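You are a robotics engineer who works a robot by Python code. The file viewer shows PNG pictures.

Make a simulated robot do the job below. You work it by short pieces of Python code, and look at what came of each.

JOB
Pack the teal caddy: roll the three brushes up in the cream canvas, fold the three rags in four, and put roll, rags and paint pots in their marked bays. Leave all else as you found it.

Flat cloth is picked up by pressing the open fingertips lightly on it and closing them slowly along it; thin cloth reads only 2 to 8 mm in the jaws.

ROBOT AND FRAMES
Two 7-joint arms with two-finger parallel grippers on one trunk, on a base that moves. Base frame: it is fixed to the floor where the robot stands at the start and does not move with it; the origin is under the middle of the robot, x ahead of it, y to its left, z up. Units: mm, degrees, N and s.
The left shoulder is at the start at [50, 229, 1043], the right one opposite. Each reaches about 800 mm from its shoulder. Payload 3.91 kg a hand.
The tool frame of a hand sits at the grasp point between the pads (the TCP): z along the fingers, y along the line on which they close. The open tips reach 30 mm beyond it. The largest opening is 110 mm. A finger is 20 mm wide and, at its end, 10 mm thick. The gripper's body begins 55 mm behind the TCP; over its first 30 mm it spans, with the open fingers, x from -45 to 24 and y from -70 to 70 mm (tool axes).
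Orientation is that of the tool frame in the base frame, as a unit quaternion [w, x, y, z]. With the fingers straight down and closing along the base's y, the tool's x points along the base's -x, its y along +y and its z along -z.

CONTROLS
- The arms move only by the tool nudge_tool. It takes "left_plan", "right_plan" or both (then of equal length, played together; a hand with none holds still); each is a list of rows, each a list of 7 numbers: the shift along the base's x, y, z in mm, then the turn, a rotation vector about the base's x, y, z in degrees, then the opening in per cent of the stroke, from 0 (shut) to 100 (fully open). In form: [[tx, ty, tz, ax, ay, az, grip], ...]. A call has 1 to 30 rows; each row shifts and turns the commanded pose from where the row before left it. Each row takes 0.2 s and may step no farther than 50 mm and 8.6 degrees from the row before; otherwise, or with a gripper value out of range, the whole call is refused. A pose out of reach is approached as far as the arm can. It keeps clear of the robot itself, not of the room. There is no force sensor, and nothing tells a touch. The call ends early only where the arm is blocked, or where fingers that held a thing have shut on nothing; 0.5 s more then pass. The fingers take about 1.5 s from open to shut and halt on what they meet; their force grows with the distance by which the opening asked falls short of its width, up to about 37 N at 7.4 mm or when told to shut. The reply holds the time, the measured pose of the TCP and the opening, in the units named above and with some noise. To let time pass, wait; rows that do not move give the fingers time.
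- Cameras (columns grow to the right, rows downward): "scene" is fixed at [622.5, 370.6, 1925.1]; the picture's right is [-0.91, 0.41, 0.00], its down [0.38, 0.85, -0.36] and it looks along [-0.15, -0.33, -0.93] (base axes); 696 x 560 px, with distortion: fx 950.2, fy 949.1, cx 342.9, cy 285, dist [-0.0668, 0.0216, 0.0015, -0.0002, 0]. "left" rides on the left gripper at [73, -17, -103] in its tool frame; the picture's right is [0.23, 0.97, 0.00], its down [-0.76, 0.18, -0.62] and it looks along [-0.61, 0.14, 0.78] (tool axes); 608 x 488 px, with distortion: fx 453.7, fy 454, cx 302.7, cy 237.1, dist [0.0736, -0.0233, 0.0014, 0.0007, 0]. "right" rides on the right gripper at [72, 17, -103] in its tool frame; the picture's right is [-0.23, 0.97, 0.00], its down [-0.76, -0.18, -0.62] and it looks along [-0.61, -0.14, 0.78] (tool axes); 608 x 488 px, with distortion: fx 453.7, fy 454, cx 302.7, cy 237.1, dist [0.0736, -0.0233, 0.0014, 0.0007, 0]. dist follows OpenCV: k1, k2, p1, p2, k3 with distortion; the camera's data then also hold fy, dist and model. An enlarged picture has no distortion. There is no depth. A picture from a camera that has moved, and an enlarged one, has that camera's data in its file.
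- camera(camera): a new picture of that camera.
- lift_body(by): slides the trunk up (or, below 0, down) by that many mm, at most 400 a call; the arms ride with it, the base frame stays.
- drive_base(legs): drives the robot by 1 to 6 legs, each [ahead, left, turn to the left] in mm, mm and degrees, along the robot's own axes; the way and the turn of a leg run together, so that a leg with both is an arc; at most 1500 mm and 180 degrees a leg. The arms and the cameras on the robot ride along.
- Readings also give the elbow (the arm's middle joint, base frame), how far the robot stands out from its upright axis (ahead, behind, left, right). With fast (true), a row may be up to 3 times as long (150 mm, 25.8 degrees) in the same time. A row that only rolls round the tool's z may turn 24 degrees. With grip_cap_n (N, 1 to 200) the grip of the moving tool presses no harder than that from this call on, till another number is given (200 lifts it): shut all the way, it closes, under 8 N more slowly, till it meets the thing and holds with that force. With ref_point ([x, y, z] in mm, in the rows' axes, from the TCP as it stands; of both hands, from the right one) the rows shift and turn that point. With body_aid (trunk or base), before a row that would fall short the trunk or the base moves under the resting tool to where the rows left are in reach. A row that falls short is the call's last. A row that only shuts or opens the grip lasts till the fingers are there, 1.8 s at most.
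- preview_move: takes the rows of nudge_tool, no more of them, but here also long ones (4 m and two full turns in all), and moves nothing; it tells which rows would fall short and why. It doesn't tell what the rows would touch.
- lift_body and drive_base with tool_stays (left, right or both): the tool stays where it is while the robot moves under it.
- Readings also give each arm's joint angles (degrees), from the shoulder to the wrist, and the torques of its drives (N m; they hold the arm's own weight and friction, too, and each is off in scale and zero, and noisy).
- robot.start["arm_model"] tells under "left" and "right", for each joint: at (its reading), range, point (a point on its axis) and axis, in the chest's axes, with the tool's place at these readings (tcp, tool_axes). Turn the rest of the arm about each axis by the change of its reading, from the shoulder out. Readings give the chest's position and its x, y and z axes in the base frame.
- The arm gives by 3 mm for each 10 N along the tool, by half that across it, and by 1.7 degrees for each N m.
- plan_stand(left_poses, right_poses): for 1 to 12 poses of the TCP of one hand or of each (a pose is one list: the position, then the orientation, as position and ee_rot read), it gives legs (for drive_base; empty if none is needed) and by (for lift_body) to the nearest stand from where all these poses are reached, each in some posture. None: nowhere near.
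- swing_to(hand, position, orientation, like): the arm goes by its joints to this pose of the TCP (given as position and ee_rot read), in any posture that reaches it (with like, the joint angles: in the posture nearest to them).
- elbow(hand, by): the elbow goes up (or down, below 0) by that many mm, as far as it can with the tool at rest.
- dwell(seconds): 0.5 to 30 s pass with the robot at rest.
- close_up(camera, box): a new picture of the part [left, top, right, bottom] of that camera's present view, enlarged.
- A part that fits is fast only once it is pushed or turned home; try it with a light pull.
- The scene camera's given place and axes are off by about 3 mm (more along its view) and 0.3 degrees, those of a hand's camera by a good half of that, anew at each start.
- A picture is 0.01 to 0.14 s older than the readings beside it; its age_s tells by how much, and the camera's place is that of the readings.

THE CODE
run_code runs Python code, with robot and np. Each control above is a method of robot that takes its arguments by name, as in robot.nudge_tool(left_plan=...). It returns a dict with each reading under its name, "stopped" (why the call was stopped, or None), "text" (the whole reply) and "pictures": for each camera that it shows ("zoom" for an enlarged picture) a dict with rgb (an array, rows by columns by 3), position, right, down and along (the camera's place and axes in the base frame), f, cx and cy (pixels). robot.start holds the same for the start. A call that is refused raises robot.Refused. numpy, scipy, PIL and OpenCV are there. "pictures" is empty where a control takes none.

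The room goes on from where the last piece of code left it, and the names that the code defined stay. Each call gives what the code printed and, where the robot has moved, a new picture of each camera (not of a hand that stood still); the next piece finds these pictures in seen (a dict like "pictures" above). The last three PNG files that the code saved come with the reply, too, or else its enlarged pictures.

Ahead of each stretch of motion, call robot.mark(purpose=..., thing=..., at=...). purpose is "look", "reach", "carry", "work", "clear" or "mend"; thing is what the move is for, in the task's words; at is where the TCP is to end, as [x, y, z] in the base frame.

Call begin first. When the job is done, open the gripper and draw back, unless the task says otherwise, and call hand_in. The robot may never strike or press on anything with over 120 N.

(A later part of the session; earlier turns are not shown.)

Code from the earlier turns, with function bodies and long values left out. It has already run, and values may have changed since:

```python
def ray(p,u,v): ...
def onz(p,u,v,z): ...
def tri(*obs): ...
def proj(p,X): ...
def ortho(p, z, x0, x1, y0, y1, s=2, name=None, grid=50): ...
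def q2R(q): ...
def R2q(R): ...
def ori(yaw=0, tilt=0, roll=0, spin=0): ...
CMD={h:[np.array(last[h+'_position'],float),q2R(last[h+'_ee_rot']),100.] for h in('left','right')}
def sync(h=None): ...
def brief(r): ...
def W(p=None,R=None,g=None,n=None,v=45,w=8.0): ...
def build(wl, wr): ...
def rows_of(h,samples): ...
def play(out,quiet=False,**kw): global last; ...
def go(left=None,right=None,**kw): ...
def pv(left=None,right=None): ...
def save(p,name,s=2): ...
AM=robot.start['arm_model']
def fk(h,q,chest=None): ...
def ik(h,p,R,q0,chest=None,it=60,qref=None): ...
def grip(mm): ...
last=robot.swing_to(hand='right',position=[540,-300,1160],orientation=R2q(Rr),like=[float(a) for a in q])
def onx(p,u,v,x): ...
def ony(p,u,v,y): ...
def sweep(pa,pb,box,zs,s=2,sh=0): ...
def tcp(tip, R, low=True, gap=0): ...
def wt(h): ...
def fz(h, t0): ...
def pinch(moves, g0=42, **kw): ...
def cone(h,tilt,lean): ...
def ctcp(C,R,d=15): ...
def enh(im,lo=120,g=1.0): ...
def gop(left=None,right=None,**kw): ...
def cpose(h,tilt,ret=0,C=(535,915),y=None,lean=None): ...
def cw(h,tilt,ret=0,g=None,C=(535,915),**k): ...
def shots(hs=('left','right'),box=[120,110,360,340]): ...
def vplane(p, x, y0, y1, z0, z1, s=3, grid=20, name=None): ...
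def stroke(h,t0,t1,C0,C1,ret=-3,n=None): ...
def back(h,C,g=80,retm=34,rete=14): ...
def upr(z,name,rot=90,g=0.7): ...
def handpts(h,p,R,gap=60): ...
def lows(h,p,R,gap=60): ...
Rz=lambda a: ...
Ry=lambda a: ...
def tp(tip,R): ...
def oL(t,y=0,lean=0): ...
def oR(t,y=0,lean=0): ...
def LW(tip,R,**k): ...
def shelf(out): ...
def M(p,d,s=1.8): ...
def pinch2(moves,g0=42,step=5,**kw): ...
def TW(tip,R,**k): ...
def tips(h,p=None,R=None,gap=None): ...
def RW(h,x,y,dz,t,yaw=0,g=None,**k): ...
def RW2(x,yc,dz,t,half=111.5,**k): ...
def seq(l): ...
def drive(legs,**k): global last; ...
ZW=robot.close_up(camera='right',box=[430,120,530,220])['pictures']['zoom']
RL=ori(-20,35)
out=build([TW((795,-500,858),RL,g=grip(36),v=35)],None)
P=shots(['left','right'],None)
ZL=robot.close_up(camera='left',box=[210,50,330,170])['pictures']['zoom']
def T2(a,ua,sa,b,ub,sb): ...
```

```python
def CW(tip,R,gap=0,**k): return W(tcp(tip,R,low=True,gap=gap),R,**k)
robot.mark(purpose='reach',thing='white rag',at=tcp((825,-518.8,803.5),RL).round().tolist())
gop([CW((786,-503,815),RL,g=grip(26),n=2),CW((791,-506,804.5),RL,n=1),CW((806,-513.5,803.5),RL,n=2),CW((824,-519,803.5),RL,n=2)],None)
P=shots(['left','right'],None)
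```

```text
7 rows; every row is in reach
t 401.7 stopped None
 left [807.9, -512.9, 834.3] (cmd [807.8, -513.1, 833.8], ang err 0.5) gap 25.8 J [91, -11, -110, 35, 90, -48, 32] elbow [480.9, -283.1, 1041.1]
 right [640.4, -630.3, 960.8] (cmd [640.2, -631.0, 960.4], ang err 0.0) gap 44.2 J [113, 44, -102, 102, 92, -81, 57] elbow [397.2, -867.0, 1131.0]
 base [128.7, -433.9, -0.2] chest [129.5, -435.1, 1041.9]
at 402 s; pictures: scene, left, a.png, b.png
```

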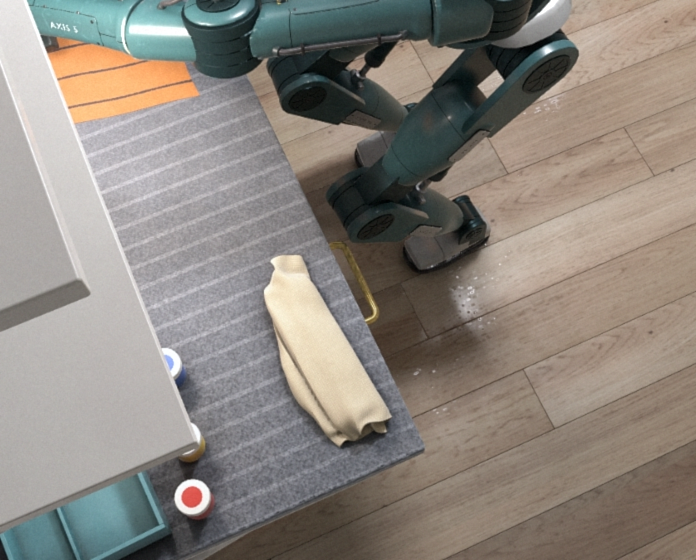

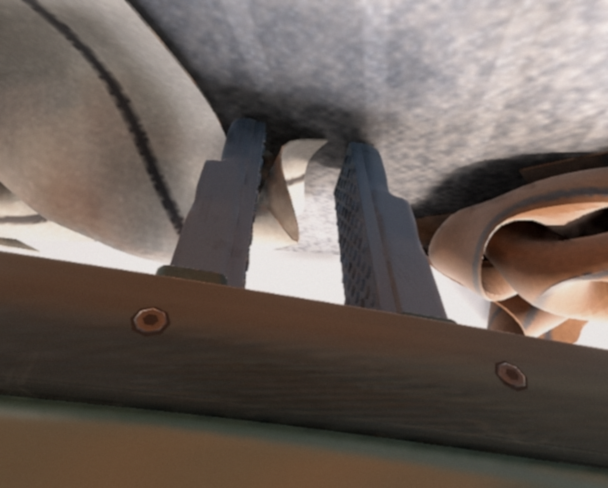

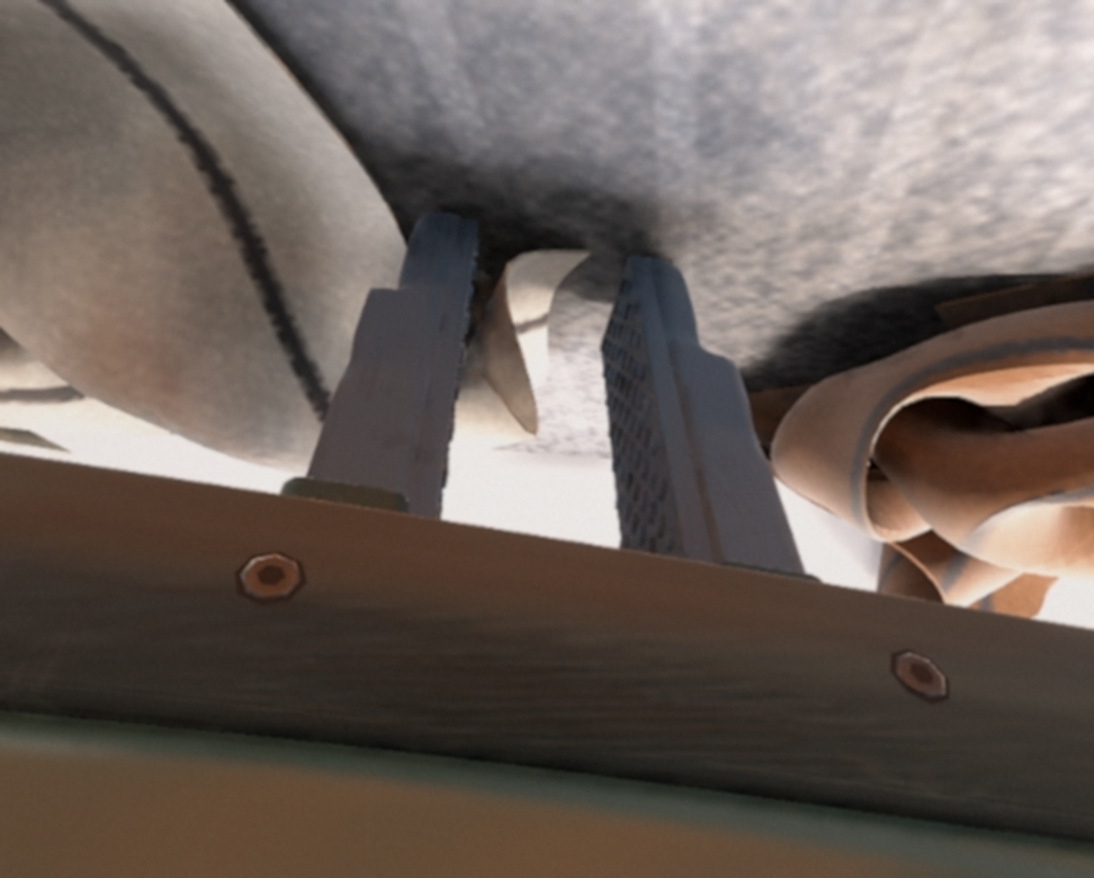

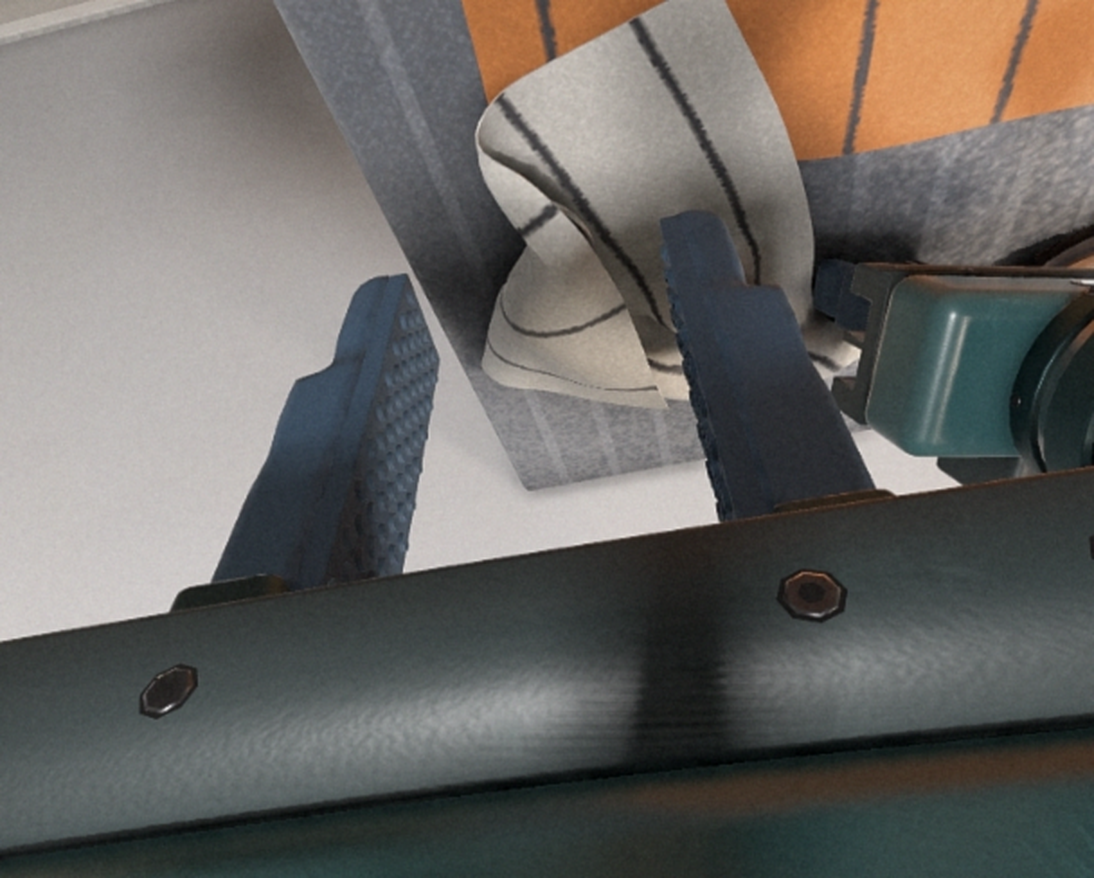

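```python
def totool(h,X): return CMD[h][1].inv().apply(np.array(X)-np.array(last[h+'_position'])).round(1)
for n,a,b in(('T',(588,252),(647,122)),('C1',(507,265),(418,132)),('top',(535,432),(490,545)),('stripe',(547,320),(570,360))):
    X,e=T2(P['left'],a,1.8,ZL,b,1.5);print(n,X,e,totool('left',X))
```

```text
T [ 815.3 -510.3  806.2] [0.3, 0.3] [11.1  5.  26.5]
C1 [ 803.7 -521.4  815.8] [0.2, 0.2] [11.5 -9.4 14.6]
top [ 810.3 -514.5  841.2] [0.1, 0.1] [-6.3 -0.7 -4. ]
stripe [ 843.6 -521.8  806.1] [0.8, 0.8] [-13.8   3.8  44.1]
at 402 s; pictures: none, as the robot has not moved
```

```python
pinch2({'left':(-2,-5,0)},g0=26,step=6)
RR=ori(-25,25)
out=build([CW((820,-515,825),RL,n=2),CW((800,-455,870),RL,n=4)],[W(n=2),CW((690,-590,850),RR,g=grip(40),n=4)])
robot.mark(purpose='reach',thing='white rag',at=tcp((700,-592,803),RR).round().tolist())
gop(out)
P=shots(['left','right'],None)
```

```text
t 403.7 stopped None
 left [805.9, -517.7, 834.3] (cmd [805.8, -518.1, 833.8], ang err 0.2) gap 1.7 J [91, -12, -110, 35, 89, -48, 34] elbow [480.0, -287.1, 1040.9]
 right [640.3, -630.3, 960.9] (cmd [640.2, -631.0, 960.4], ang err 0.0) gap 44.2 J [113, 44, -102, 102, 92, -81, 57] elbow [397.2, -867.0, 1131.0]
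 base [128.7, -433.9, -0.2] chest [129.3, -435.0, 1042.0]
6 rows; every row is in reach
t 405.3 stopped None
 left [783.7, -448.8, 900.8] (cmd [783.8, -449.1, 900.3], ang err 0.4) gap 1.7 J [103, 6, -111, 62, 88, -51, 41] elbow [483.9, -190.9, 1105.1]
 right [678.4, -583.6, 881.6] (cmd [678.5, -584.6, 881.4], ang err 0.1) gap 41.1 J [105, 30, -108, 95, 77, -78, 92] elbow [450.0, -800.9, 1107.8]
 base [128.7, -433.9, -0.2] chest [129.3, -435.3, 1042.3]
at 405 s; pictures: scene, right, left, a.png, b.png
```

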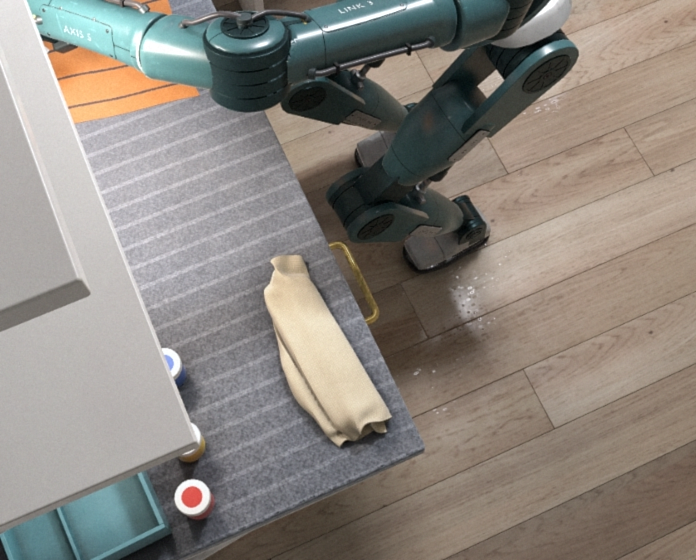

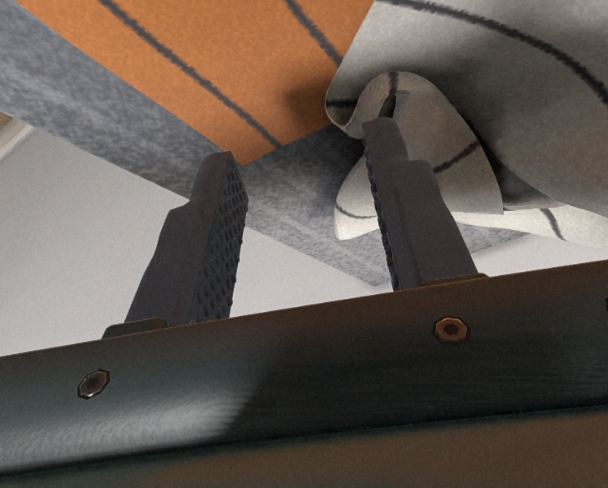

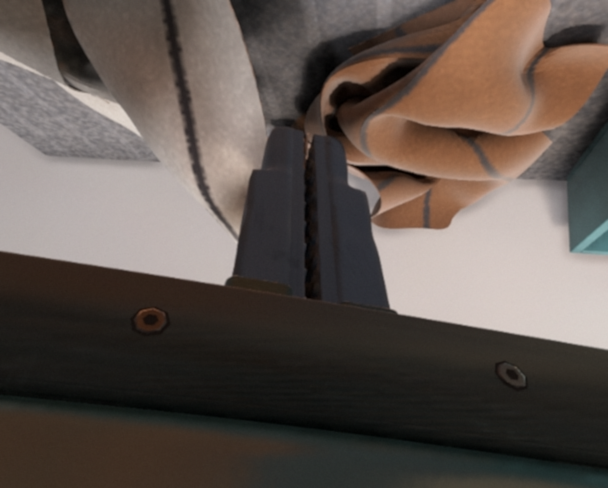

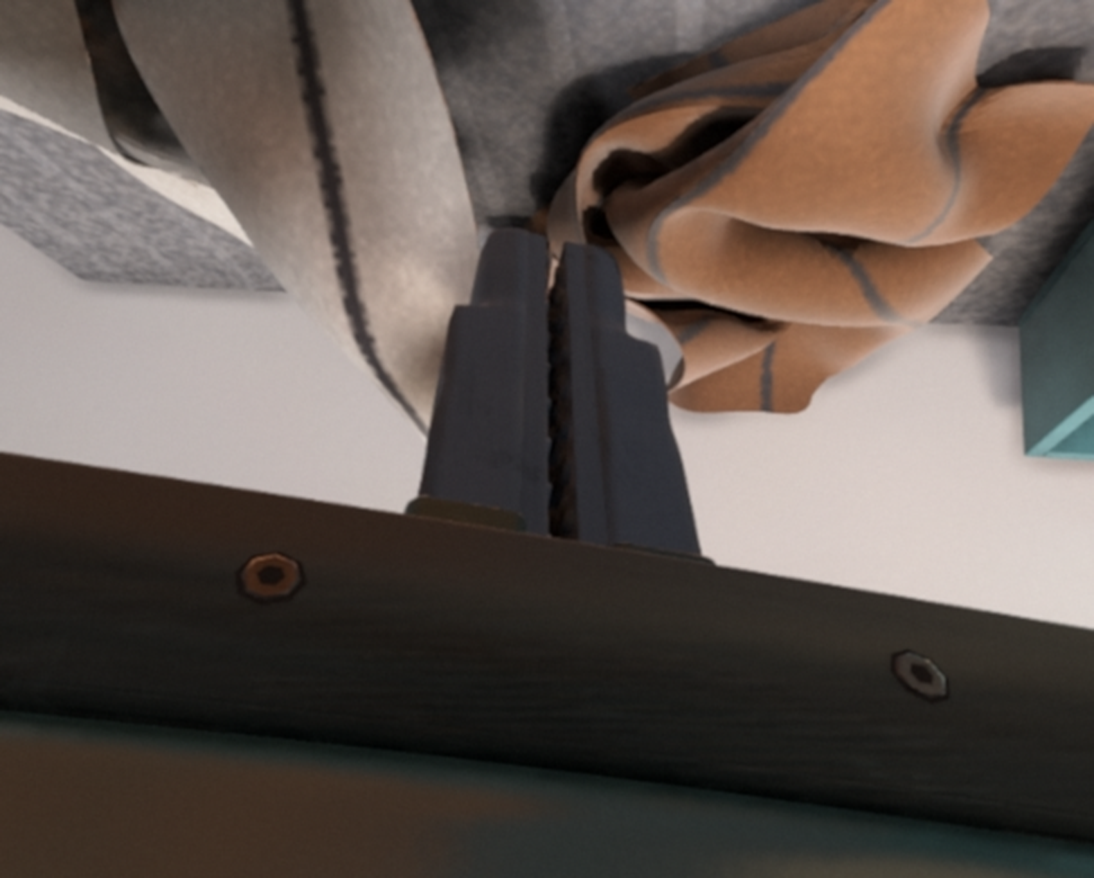

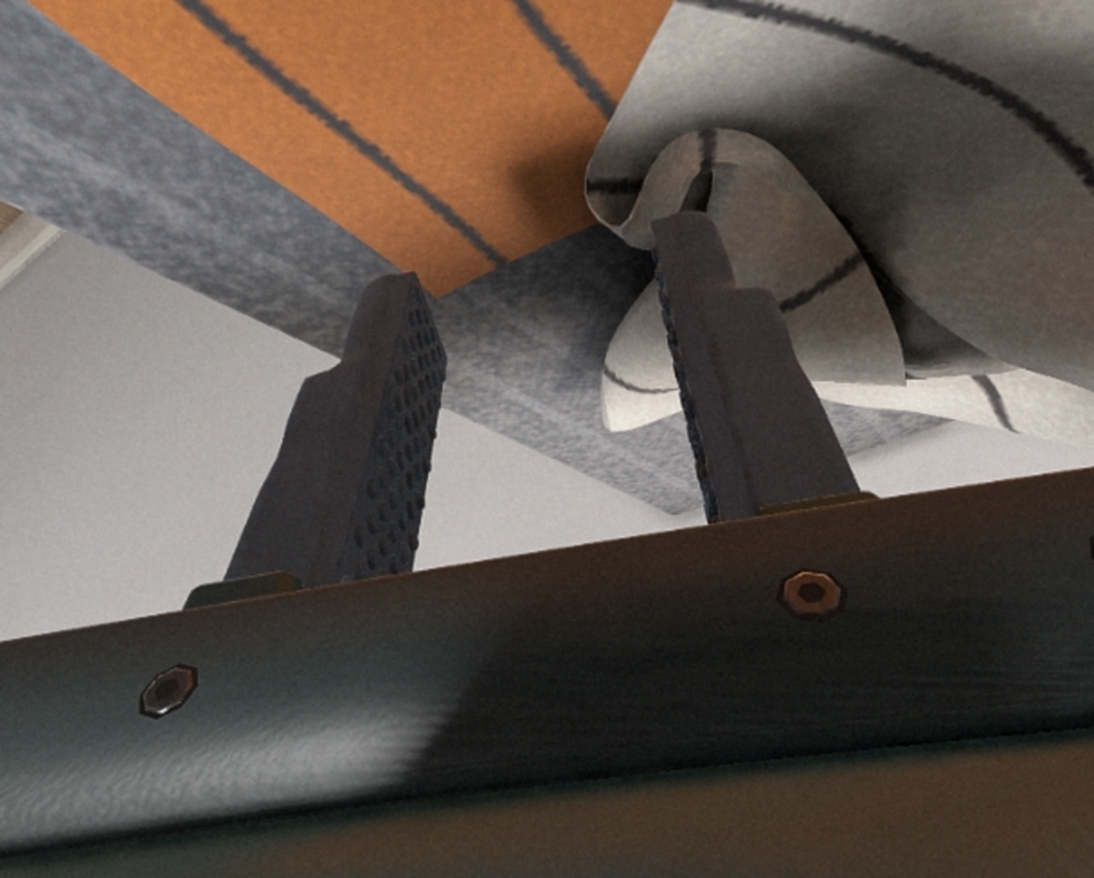

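```python
z=robot.close_up(camera='scene',box=[0,0,150,120])['pictures']['zoom'];save(z,'c.png',1.3)
ortho(P['right'],803,620,900,-700,-420,3,'b.png')
ortho(P['left'],803,680,960,-620,-340,3,'a.png')
```

```text
at 405 s; pictures: c.png, b.png, a.png
```

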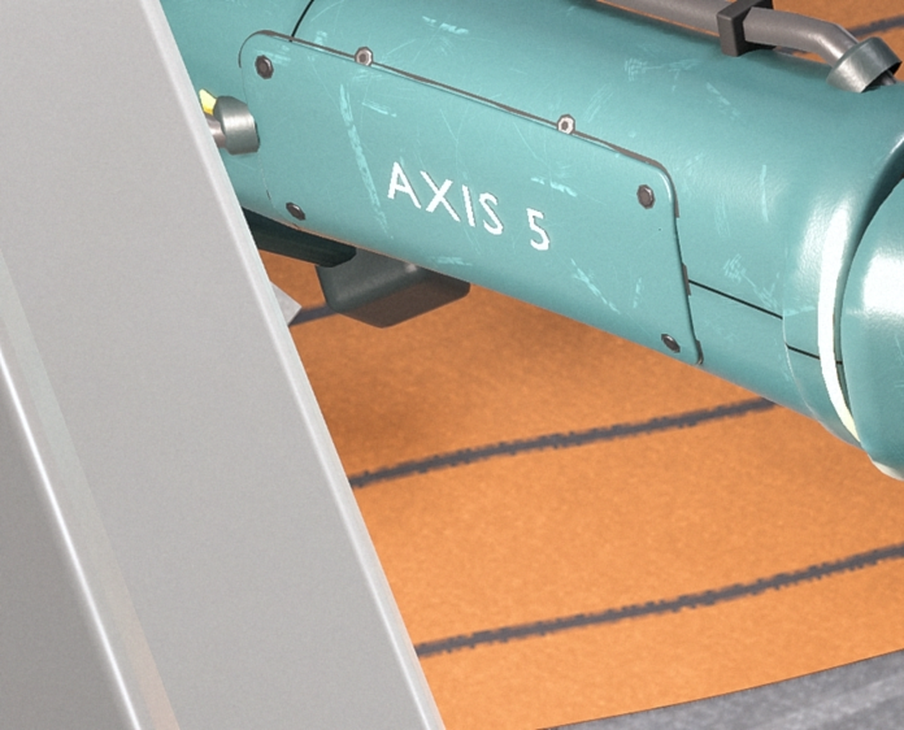

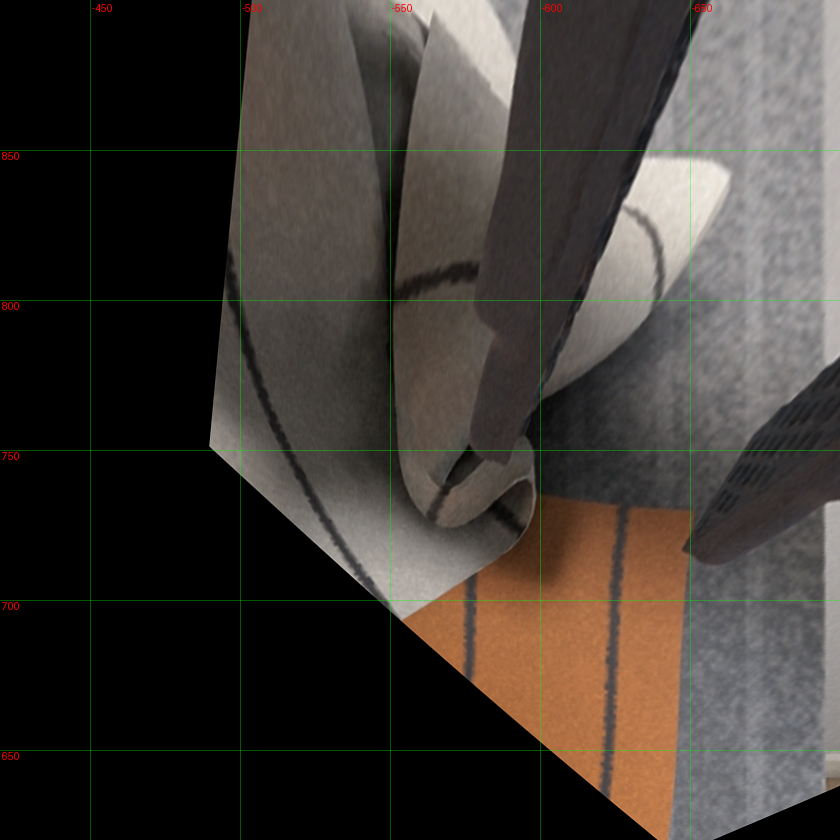

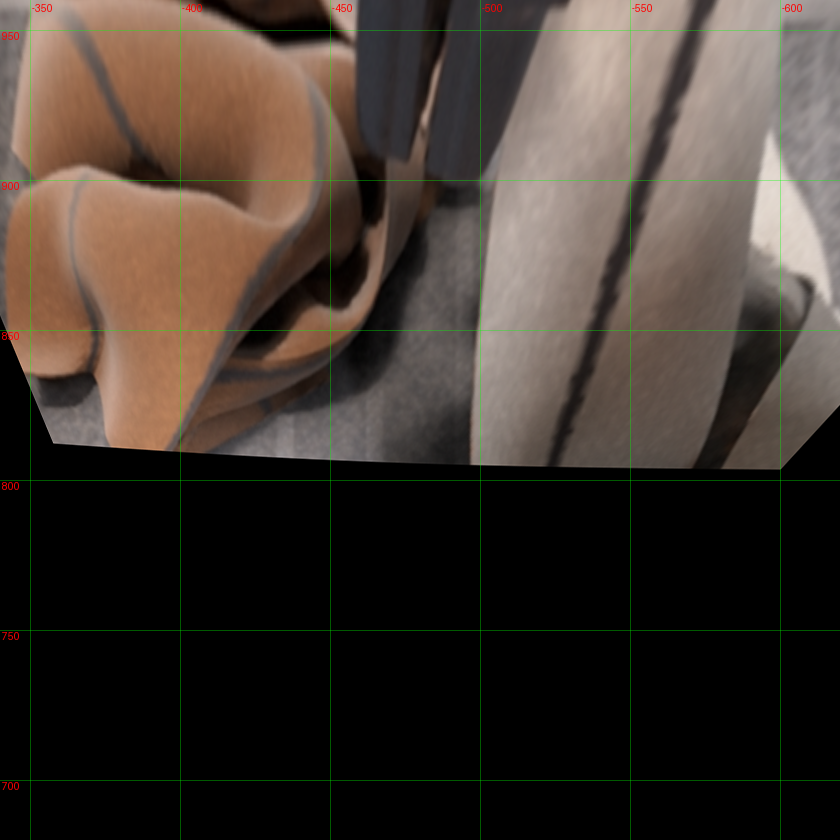

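```python
M(z,{'c1':(300,308,803),'e12':(288,325,805),'e13':(272,284,803)},1.3)
from scipy.optimize import minimize, nnls
def hulld(A,B):
    D=(A[:,None]-B[None]).reshape(-1,3)
    w,_=nnls(np.vstack([D.T,1e4*np.ones(len(D))]),np.r_[0,0,0,1e4],maxiter=5000)
    return np.linalg.norm(D.T@w)
def hh(pl,Rl,gl,pr,Rr,gr):
    A=handpts('left',pl,Rl,gl);B=handpts('right',pr,Rr,gr)
    return min((round(hulld(A[a],B[b])),a,b) for a in A for b in B)
def hhp(out):
    n=max(len(out['left']),len(out['right']));res=[]
    for i in range(n):
        l=out['left'][i] if out['left'] else CMD['left'];r=out['right'][i] if out['right'] else CMD['right']
        res.append(hh(l[0],l[1],l[2]*1.1,r[0],r[1],r[2]*1.1)+(i,))
    print('hand-hand',min(res))
for yaw,t in((-35,25),(-25,25),(-10,25),(0,25),(-25,15),(-45,15)):
    Rr=ori(yaw,t);print(yaw,t,hh(CMD['left'][0],CMD['left'][1],2,tcp((712,-540,800),Rr),Rr,40))
```

```text
c1 [ 683.1 -517.2  803. ]
e12 [ 687.  -512.2  805. ]
e13 [ 687.1 -526.5  803. ]
-35 25 (0, 'body', 'body')
-25 25 (0, 'body', 'body')
-10 25 (3, 'body', 'body')
0 25 (12, 'body', 'body')
-25 15 (0, 'body', 'body')
-45 15 (0, 'body', 'body')
at 405 s; pictures: none, as the robot has not moved
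```

```python
robot.mark(purpose='carry',thing='white rag',at=[640,-150,1040])
wl=[TW((765,-445,950),ori(-20,42),v=25),TW((715,-425,1015),ori(-15,50),v=25),TW((660,-350,1030),ori(-10,50),v=28)]
wr=[TW((630,-615,880),ori(-10,25)),TW((570,-620,900),ori(10,25)),TW((540,-590,910),ori(25,25))]
out=build(wl,wr);shelf(out);hhp(out)
gop(out)
P=shots(['left','right'],[0,0,260,210])
```

```text
left shelf clearance 61
right shelf clearance 122
hand-hand (34, 'body', 'body', 0)
12 rows; every row is in reach
t 408.9 stopped None
 left [637.6, -346.1, 1050.1] (cmd [637.4, -346.0, 1049.3], ang err 0.3) gap 1.7 J [133, 34, -114, 115, 74, -60, 79] elbow [378.9, -47.0, 1219.1]
 right [528.3, -595.4, 937.5] (cmd [528.5, -595.4, 937.2], ang err 0.2) gap 41.1 J [116, 56, -104, 132, 87, -71, 52] elbow [350.9, -911.0, 1121.0]
 base [128.7, -433.9, -0.2] chest [129.4, -435.1, 1042.4]
at 410 s; pictures: scene, right, left, a.png, b.png, c.png
```

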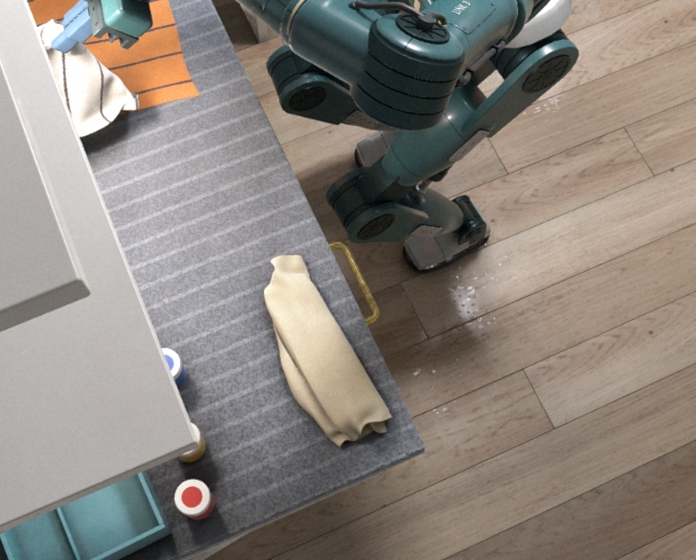

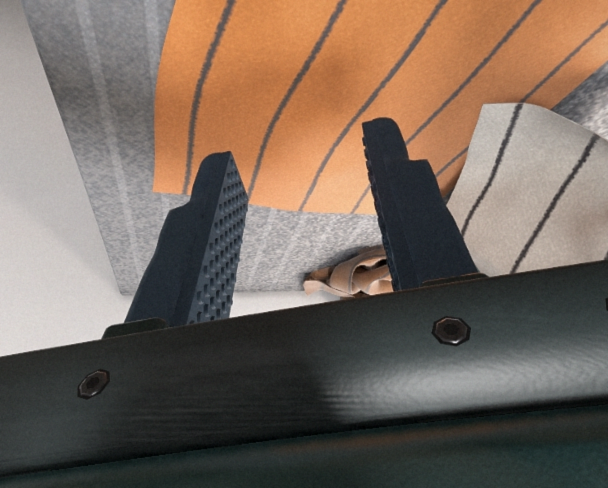

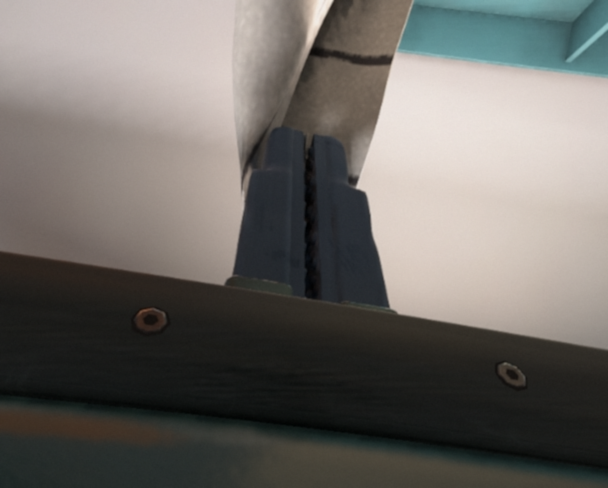

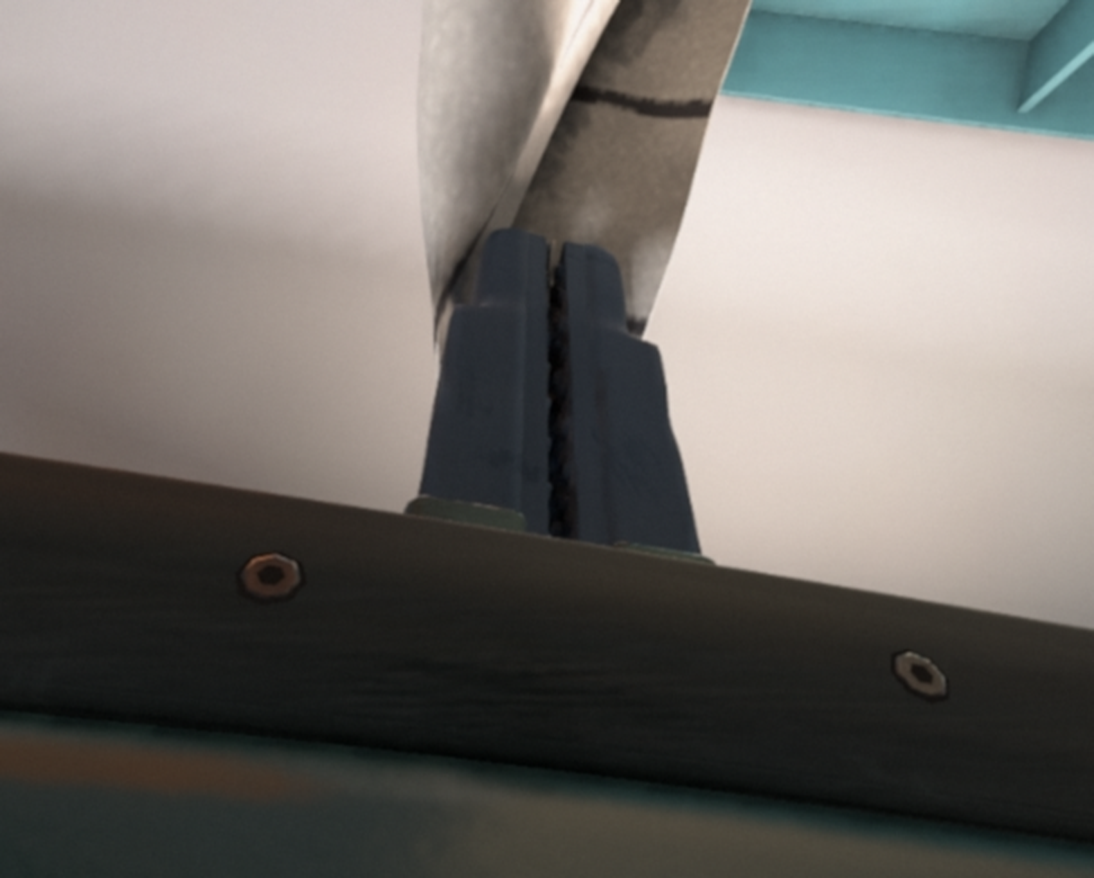

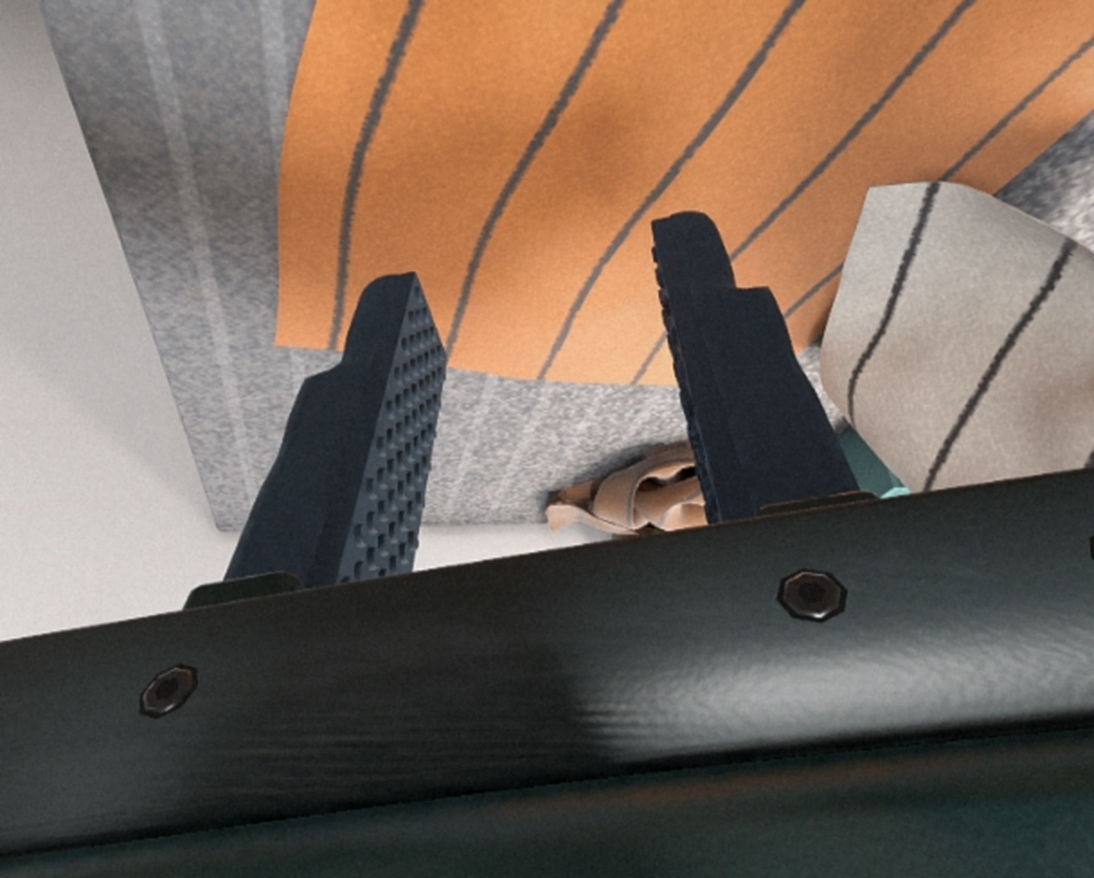

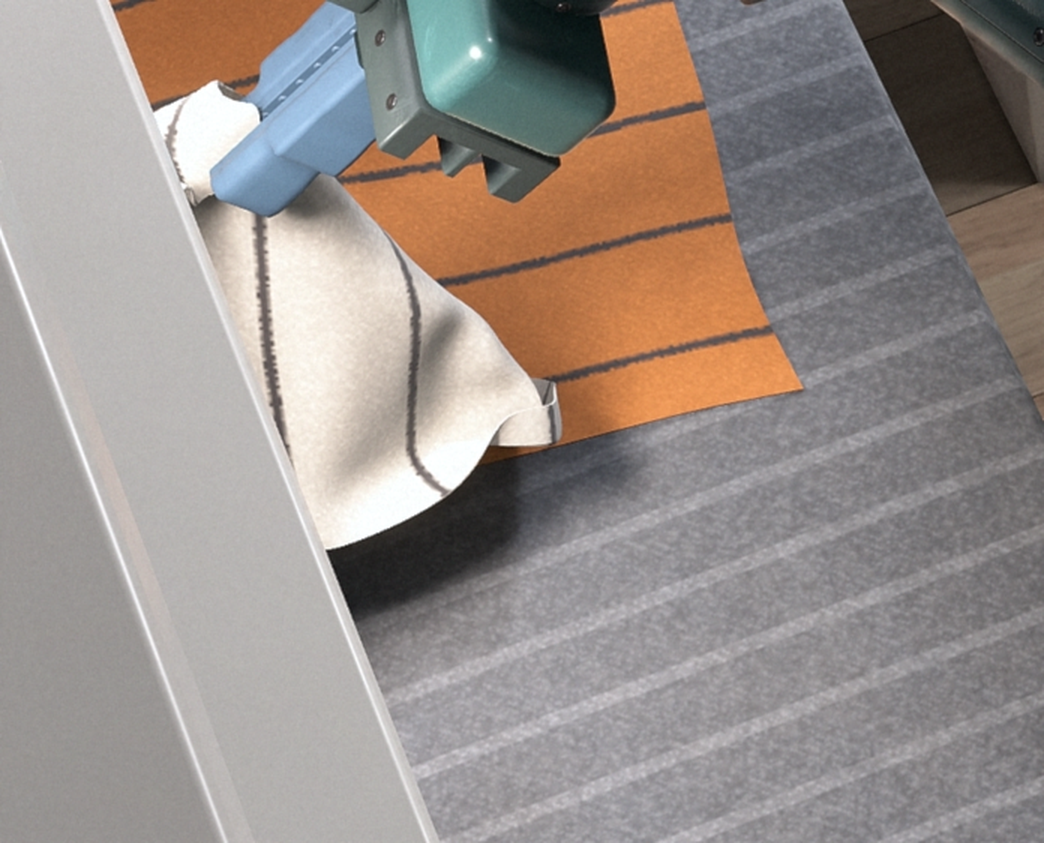

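```python
z2=robot.close_up(camera='scene',box=[90,60,170,140])['pictures']['zoom'];save(z2,'a.png',1.4)
z3=robot.close_up(camera='right',box=[430,70,608,280])['pictures']['zoom'];save(z3,'b.png',1.5)
for b in((553,380),(533,378)): print(T2(P['right'],(869,187),1.8,P['z'],b,1.5))
print('stripe1',T2(P['right'],(935,183),1.8,P['z'],(553,443),1.5))
print('stripe2',T2(P['right'],(1070,242),1.8,P['z'],(447,494),1.5))
```

```text
(array([ 607.2, -423. ,  785.2]), [18.1, 18.1])
(array([ 610.7, -424. ,  785.4]), [14.7, 14.7])
stripe1 (array([ 611.5, -395.9,  782.2]), [12.4, 12.4])
stripe2 (array([ 631.9, -355.4,  813.9]), [11.2, 11.2])
at 411 s; pictures: a.png, b.png
```

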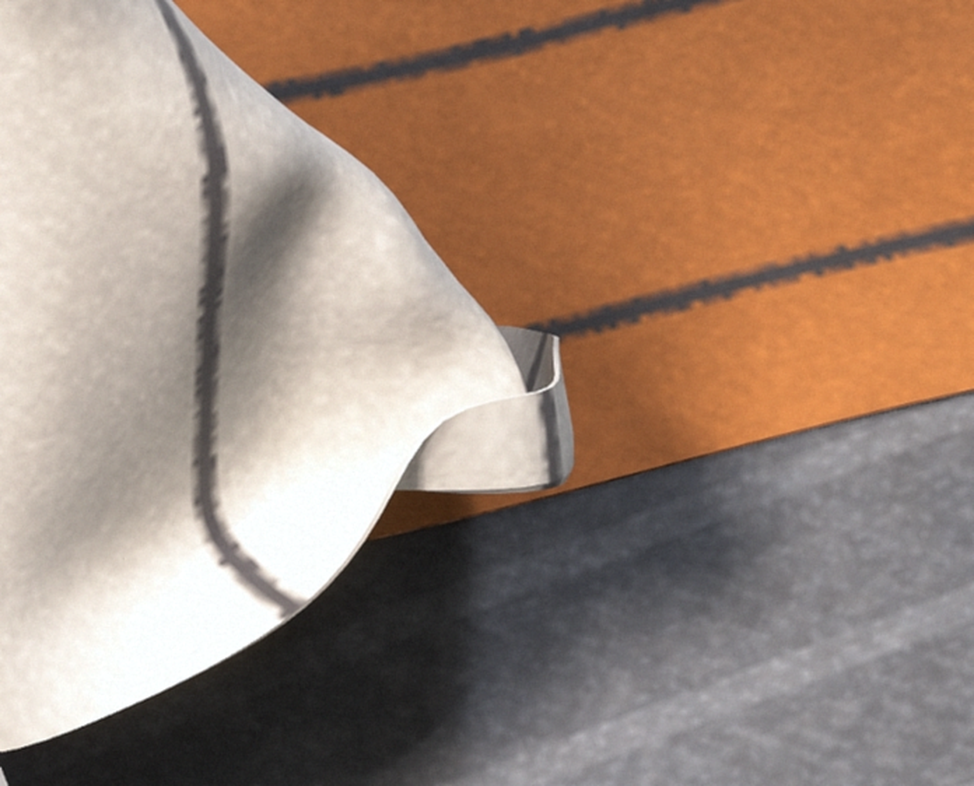

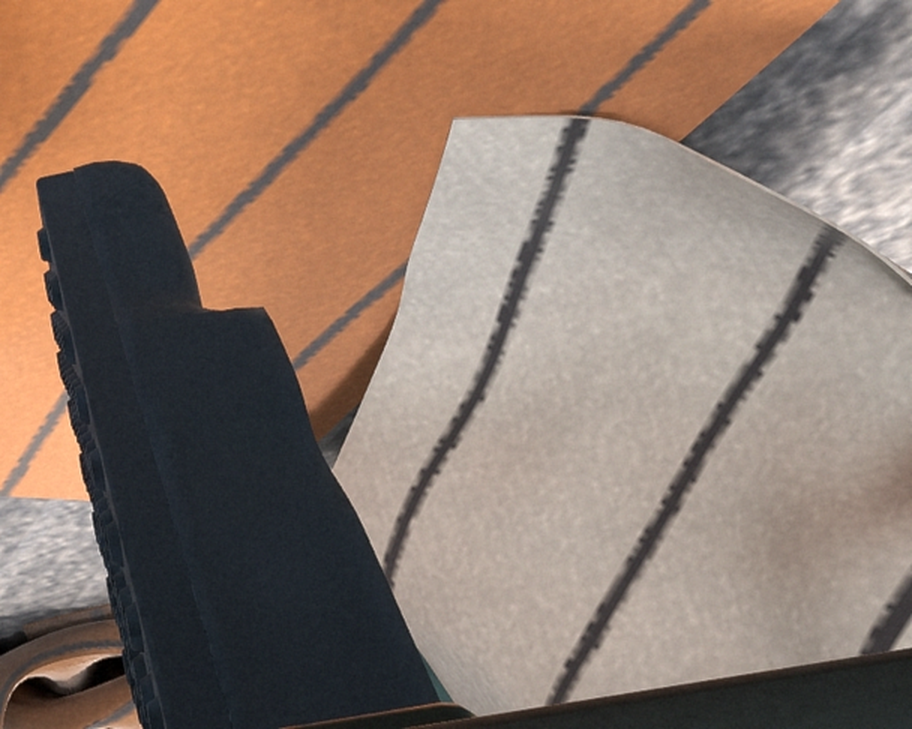

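```python
robot.mark(purpose='reach',thing='white rag',at=[620,-470,895])
wl=[TW((650,-335,1070),ori(-28,53)),TW((640,-320,1105),ori(-45,55))]
wr=[TW((550,-555,905),ori(45,42),g=grip(55)),TW((590,-505,890),ori(70,58),g=grip(60))]
out=build(wl,wr);shelf(out);hhp(out)
print({k:v[:,2].min().round() for k,v in handpts('right',*out['right'][-1][:2]).items()})
gop(out)
P=shots(['left','right'],[0,0,260,210])
```

```text
left shelf clearance 50
right shelf clearance 200
hand-hand (174, 'body', 'body', 0)
{'body': np.float64(915.0), 'cam': np.float64(876.0), 'fing': np.float64(882.0), 'wrist': np.float64(943.0)}
8 rows; every row is in reach
t 413.1 stopped None
 left [622.2, -302.8, 1123.5] (cmd [622.6, -302.6, 1122.2], ang err 0.1) gap 1.7 J [131, 55, -104, 110, 108, -47, 13] elbow [329.9, 36.1, 1164.9]
 right [581.9, -528.2, 906.0] (cmd [581.3, -528.9, 905.9], ang err 0.3) gap 59.2 J [93, 60, -100, 118, 111, -27, -27] elbow [353.0, -921.9, 1046.0]
 base [128.7, -433.9, -0.2] chest [129.4, -435.1, 1041.4]
at 414 s; pictures: scene, right, left, a.png, b.png, c.png
```

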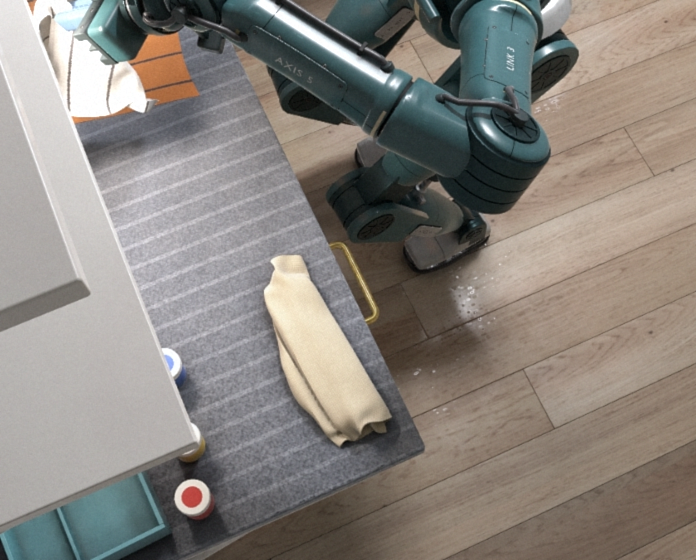

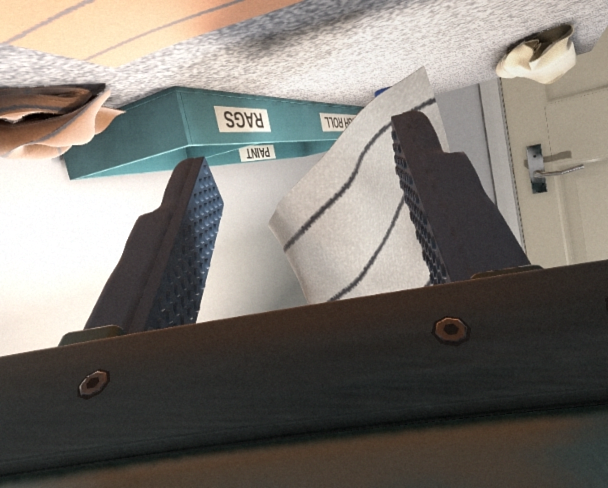

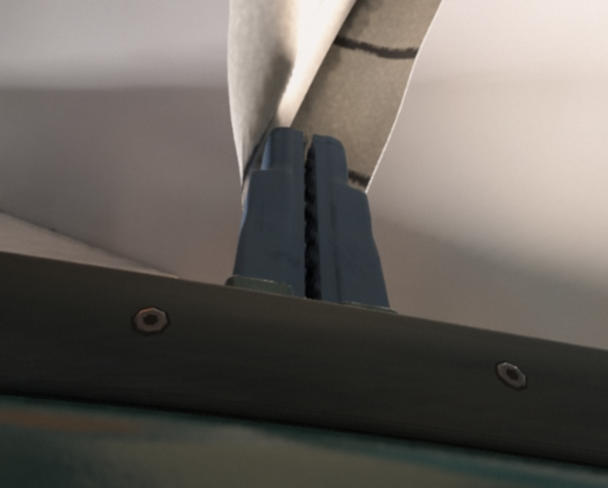

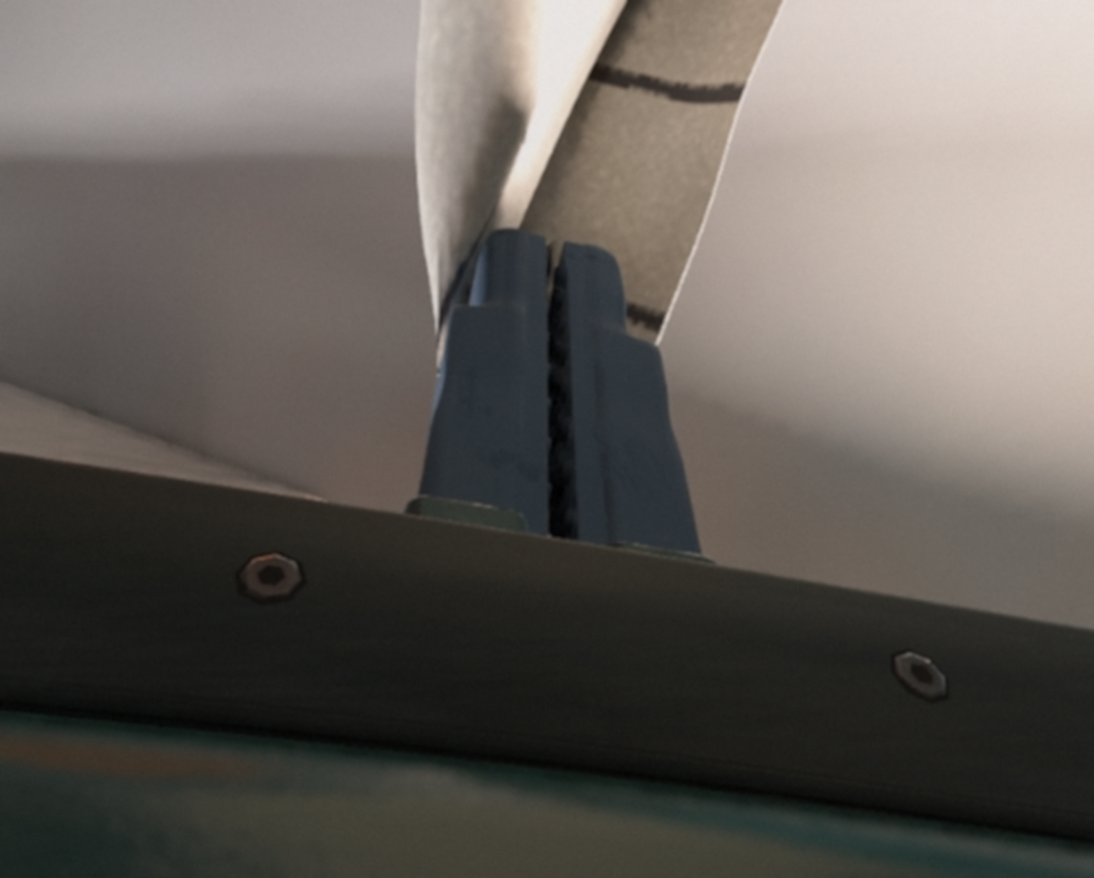

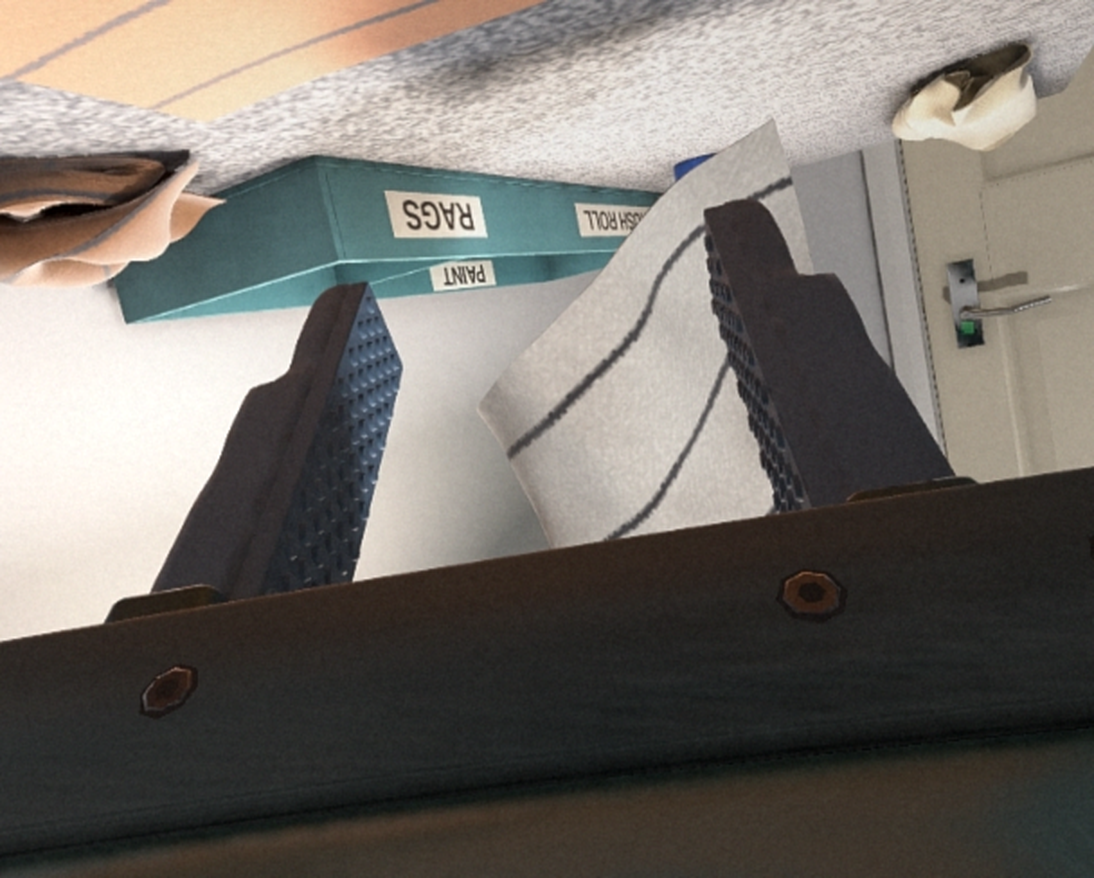

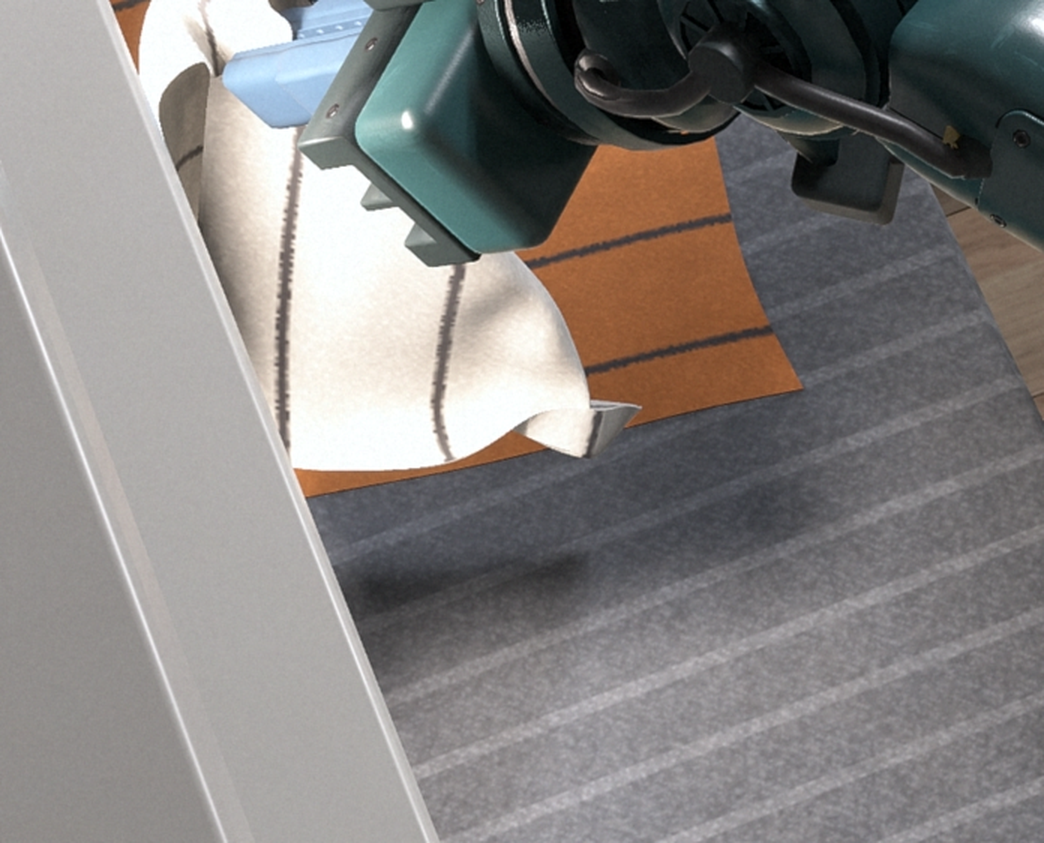

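```python
print('low',T2(P['right'],(773,120),1.8,P['z'],(640,407),1.5))
print('low b',T2(P['right'],(773,120),1.8,P['z'],(585,457),1.5))
z2=robot.close_up(camera='scene',box=[100,60,180,140])['pictures']['zoom'];save(z2,'a.png',1.4)
z3=robot.close_up(camera='right',box=[240,50,470,320])['pictures']['zoom'];upr(z3,'b.png',180,0.9)
z4=robot.close_up(camera='scene',box=[20,0,140,120])['pictures']['zoom'];save(z4,'c.png',1.4)
for n,(u,v) in {'low':(773,120),'hi':(480,407)}.items():
    o,d=ray(P['right'],u/1.8,v/1.8);print(n,[(o+d*k).round().tolist() for k in(220,260,300,340,380)])
```

```text
low (array([ 571.5, -348.3,  843.8]), [0.5, 0.5])
low b (array([ 584.4, -336.5,  842. ]), [10.1, 10.1])
low [[558.0, -427.0, 859.0], [565.0, -389.0, 852.0], [572.0, -350.0, 844.0], [578.0, -311.0, 837.0], [585.0, -272.0, 829.0]]
hi [[640.0, -455.0, 914.0], [661.0, -421.0, 916.0], [682.0, -388.0, 919.0], [704.0, -354.0, 921.0], [725.0, -320.0, 924.0]]
at 414 s; pictures: a.png, b.png, c.png
```

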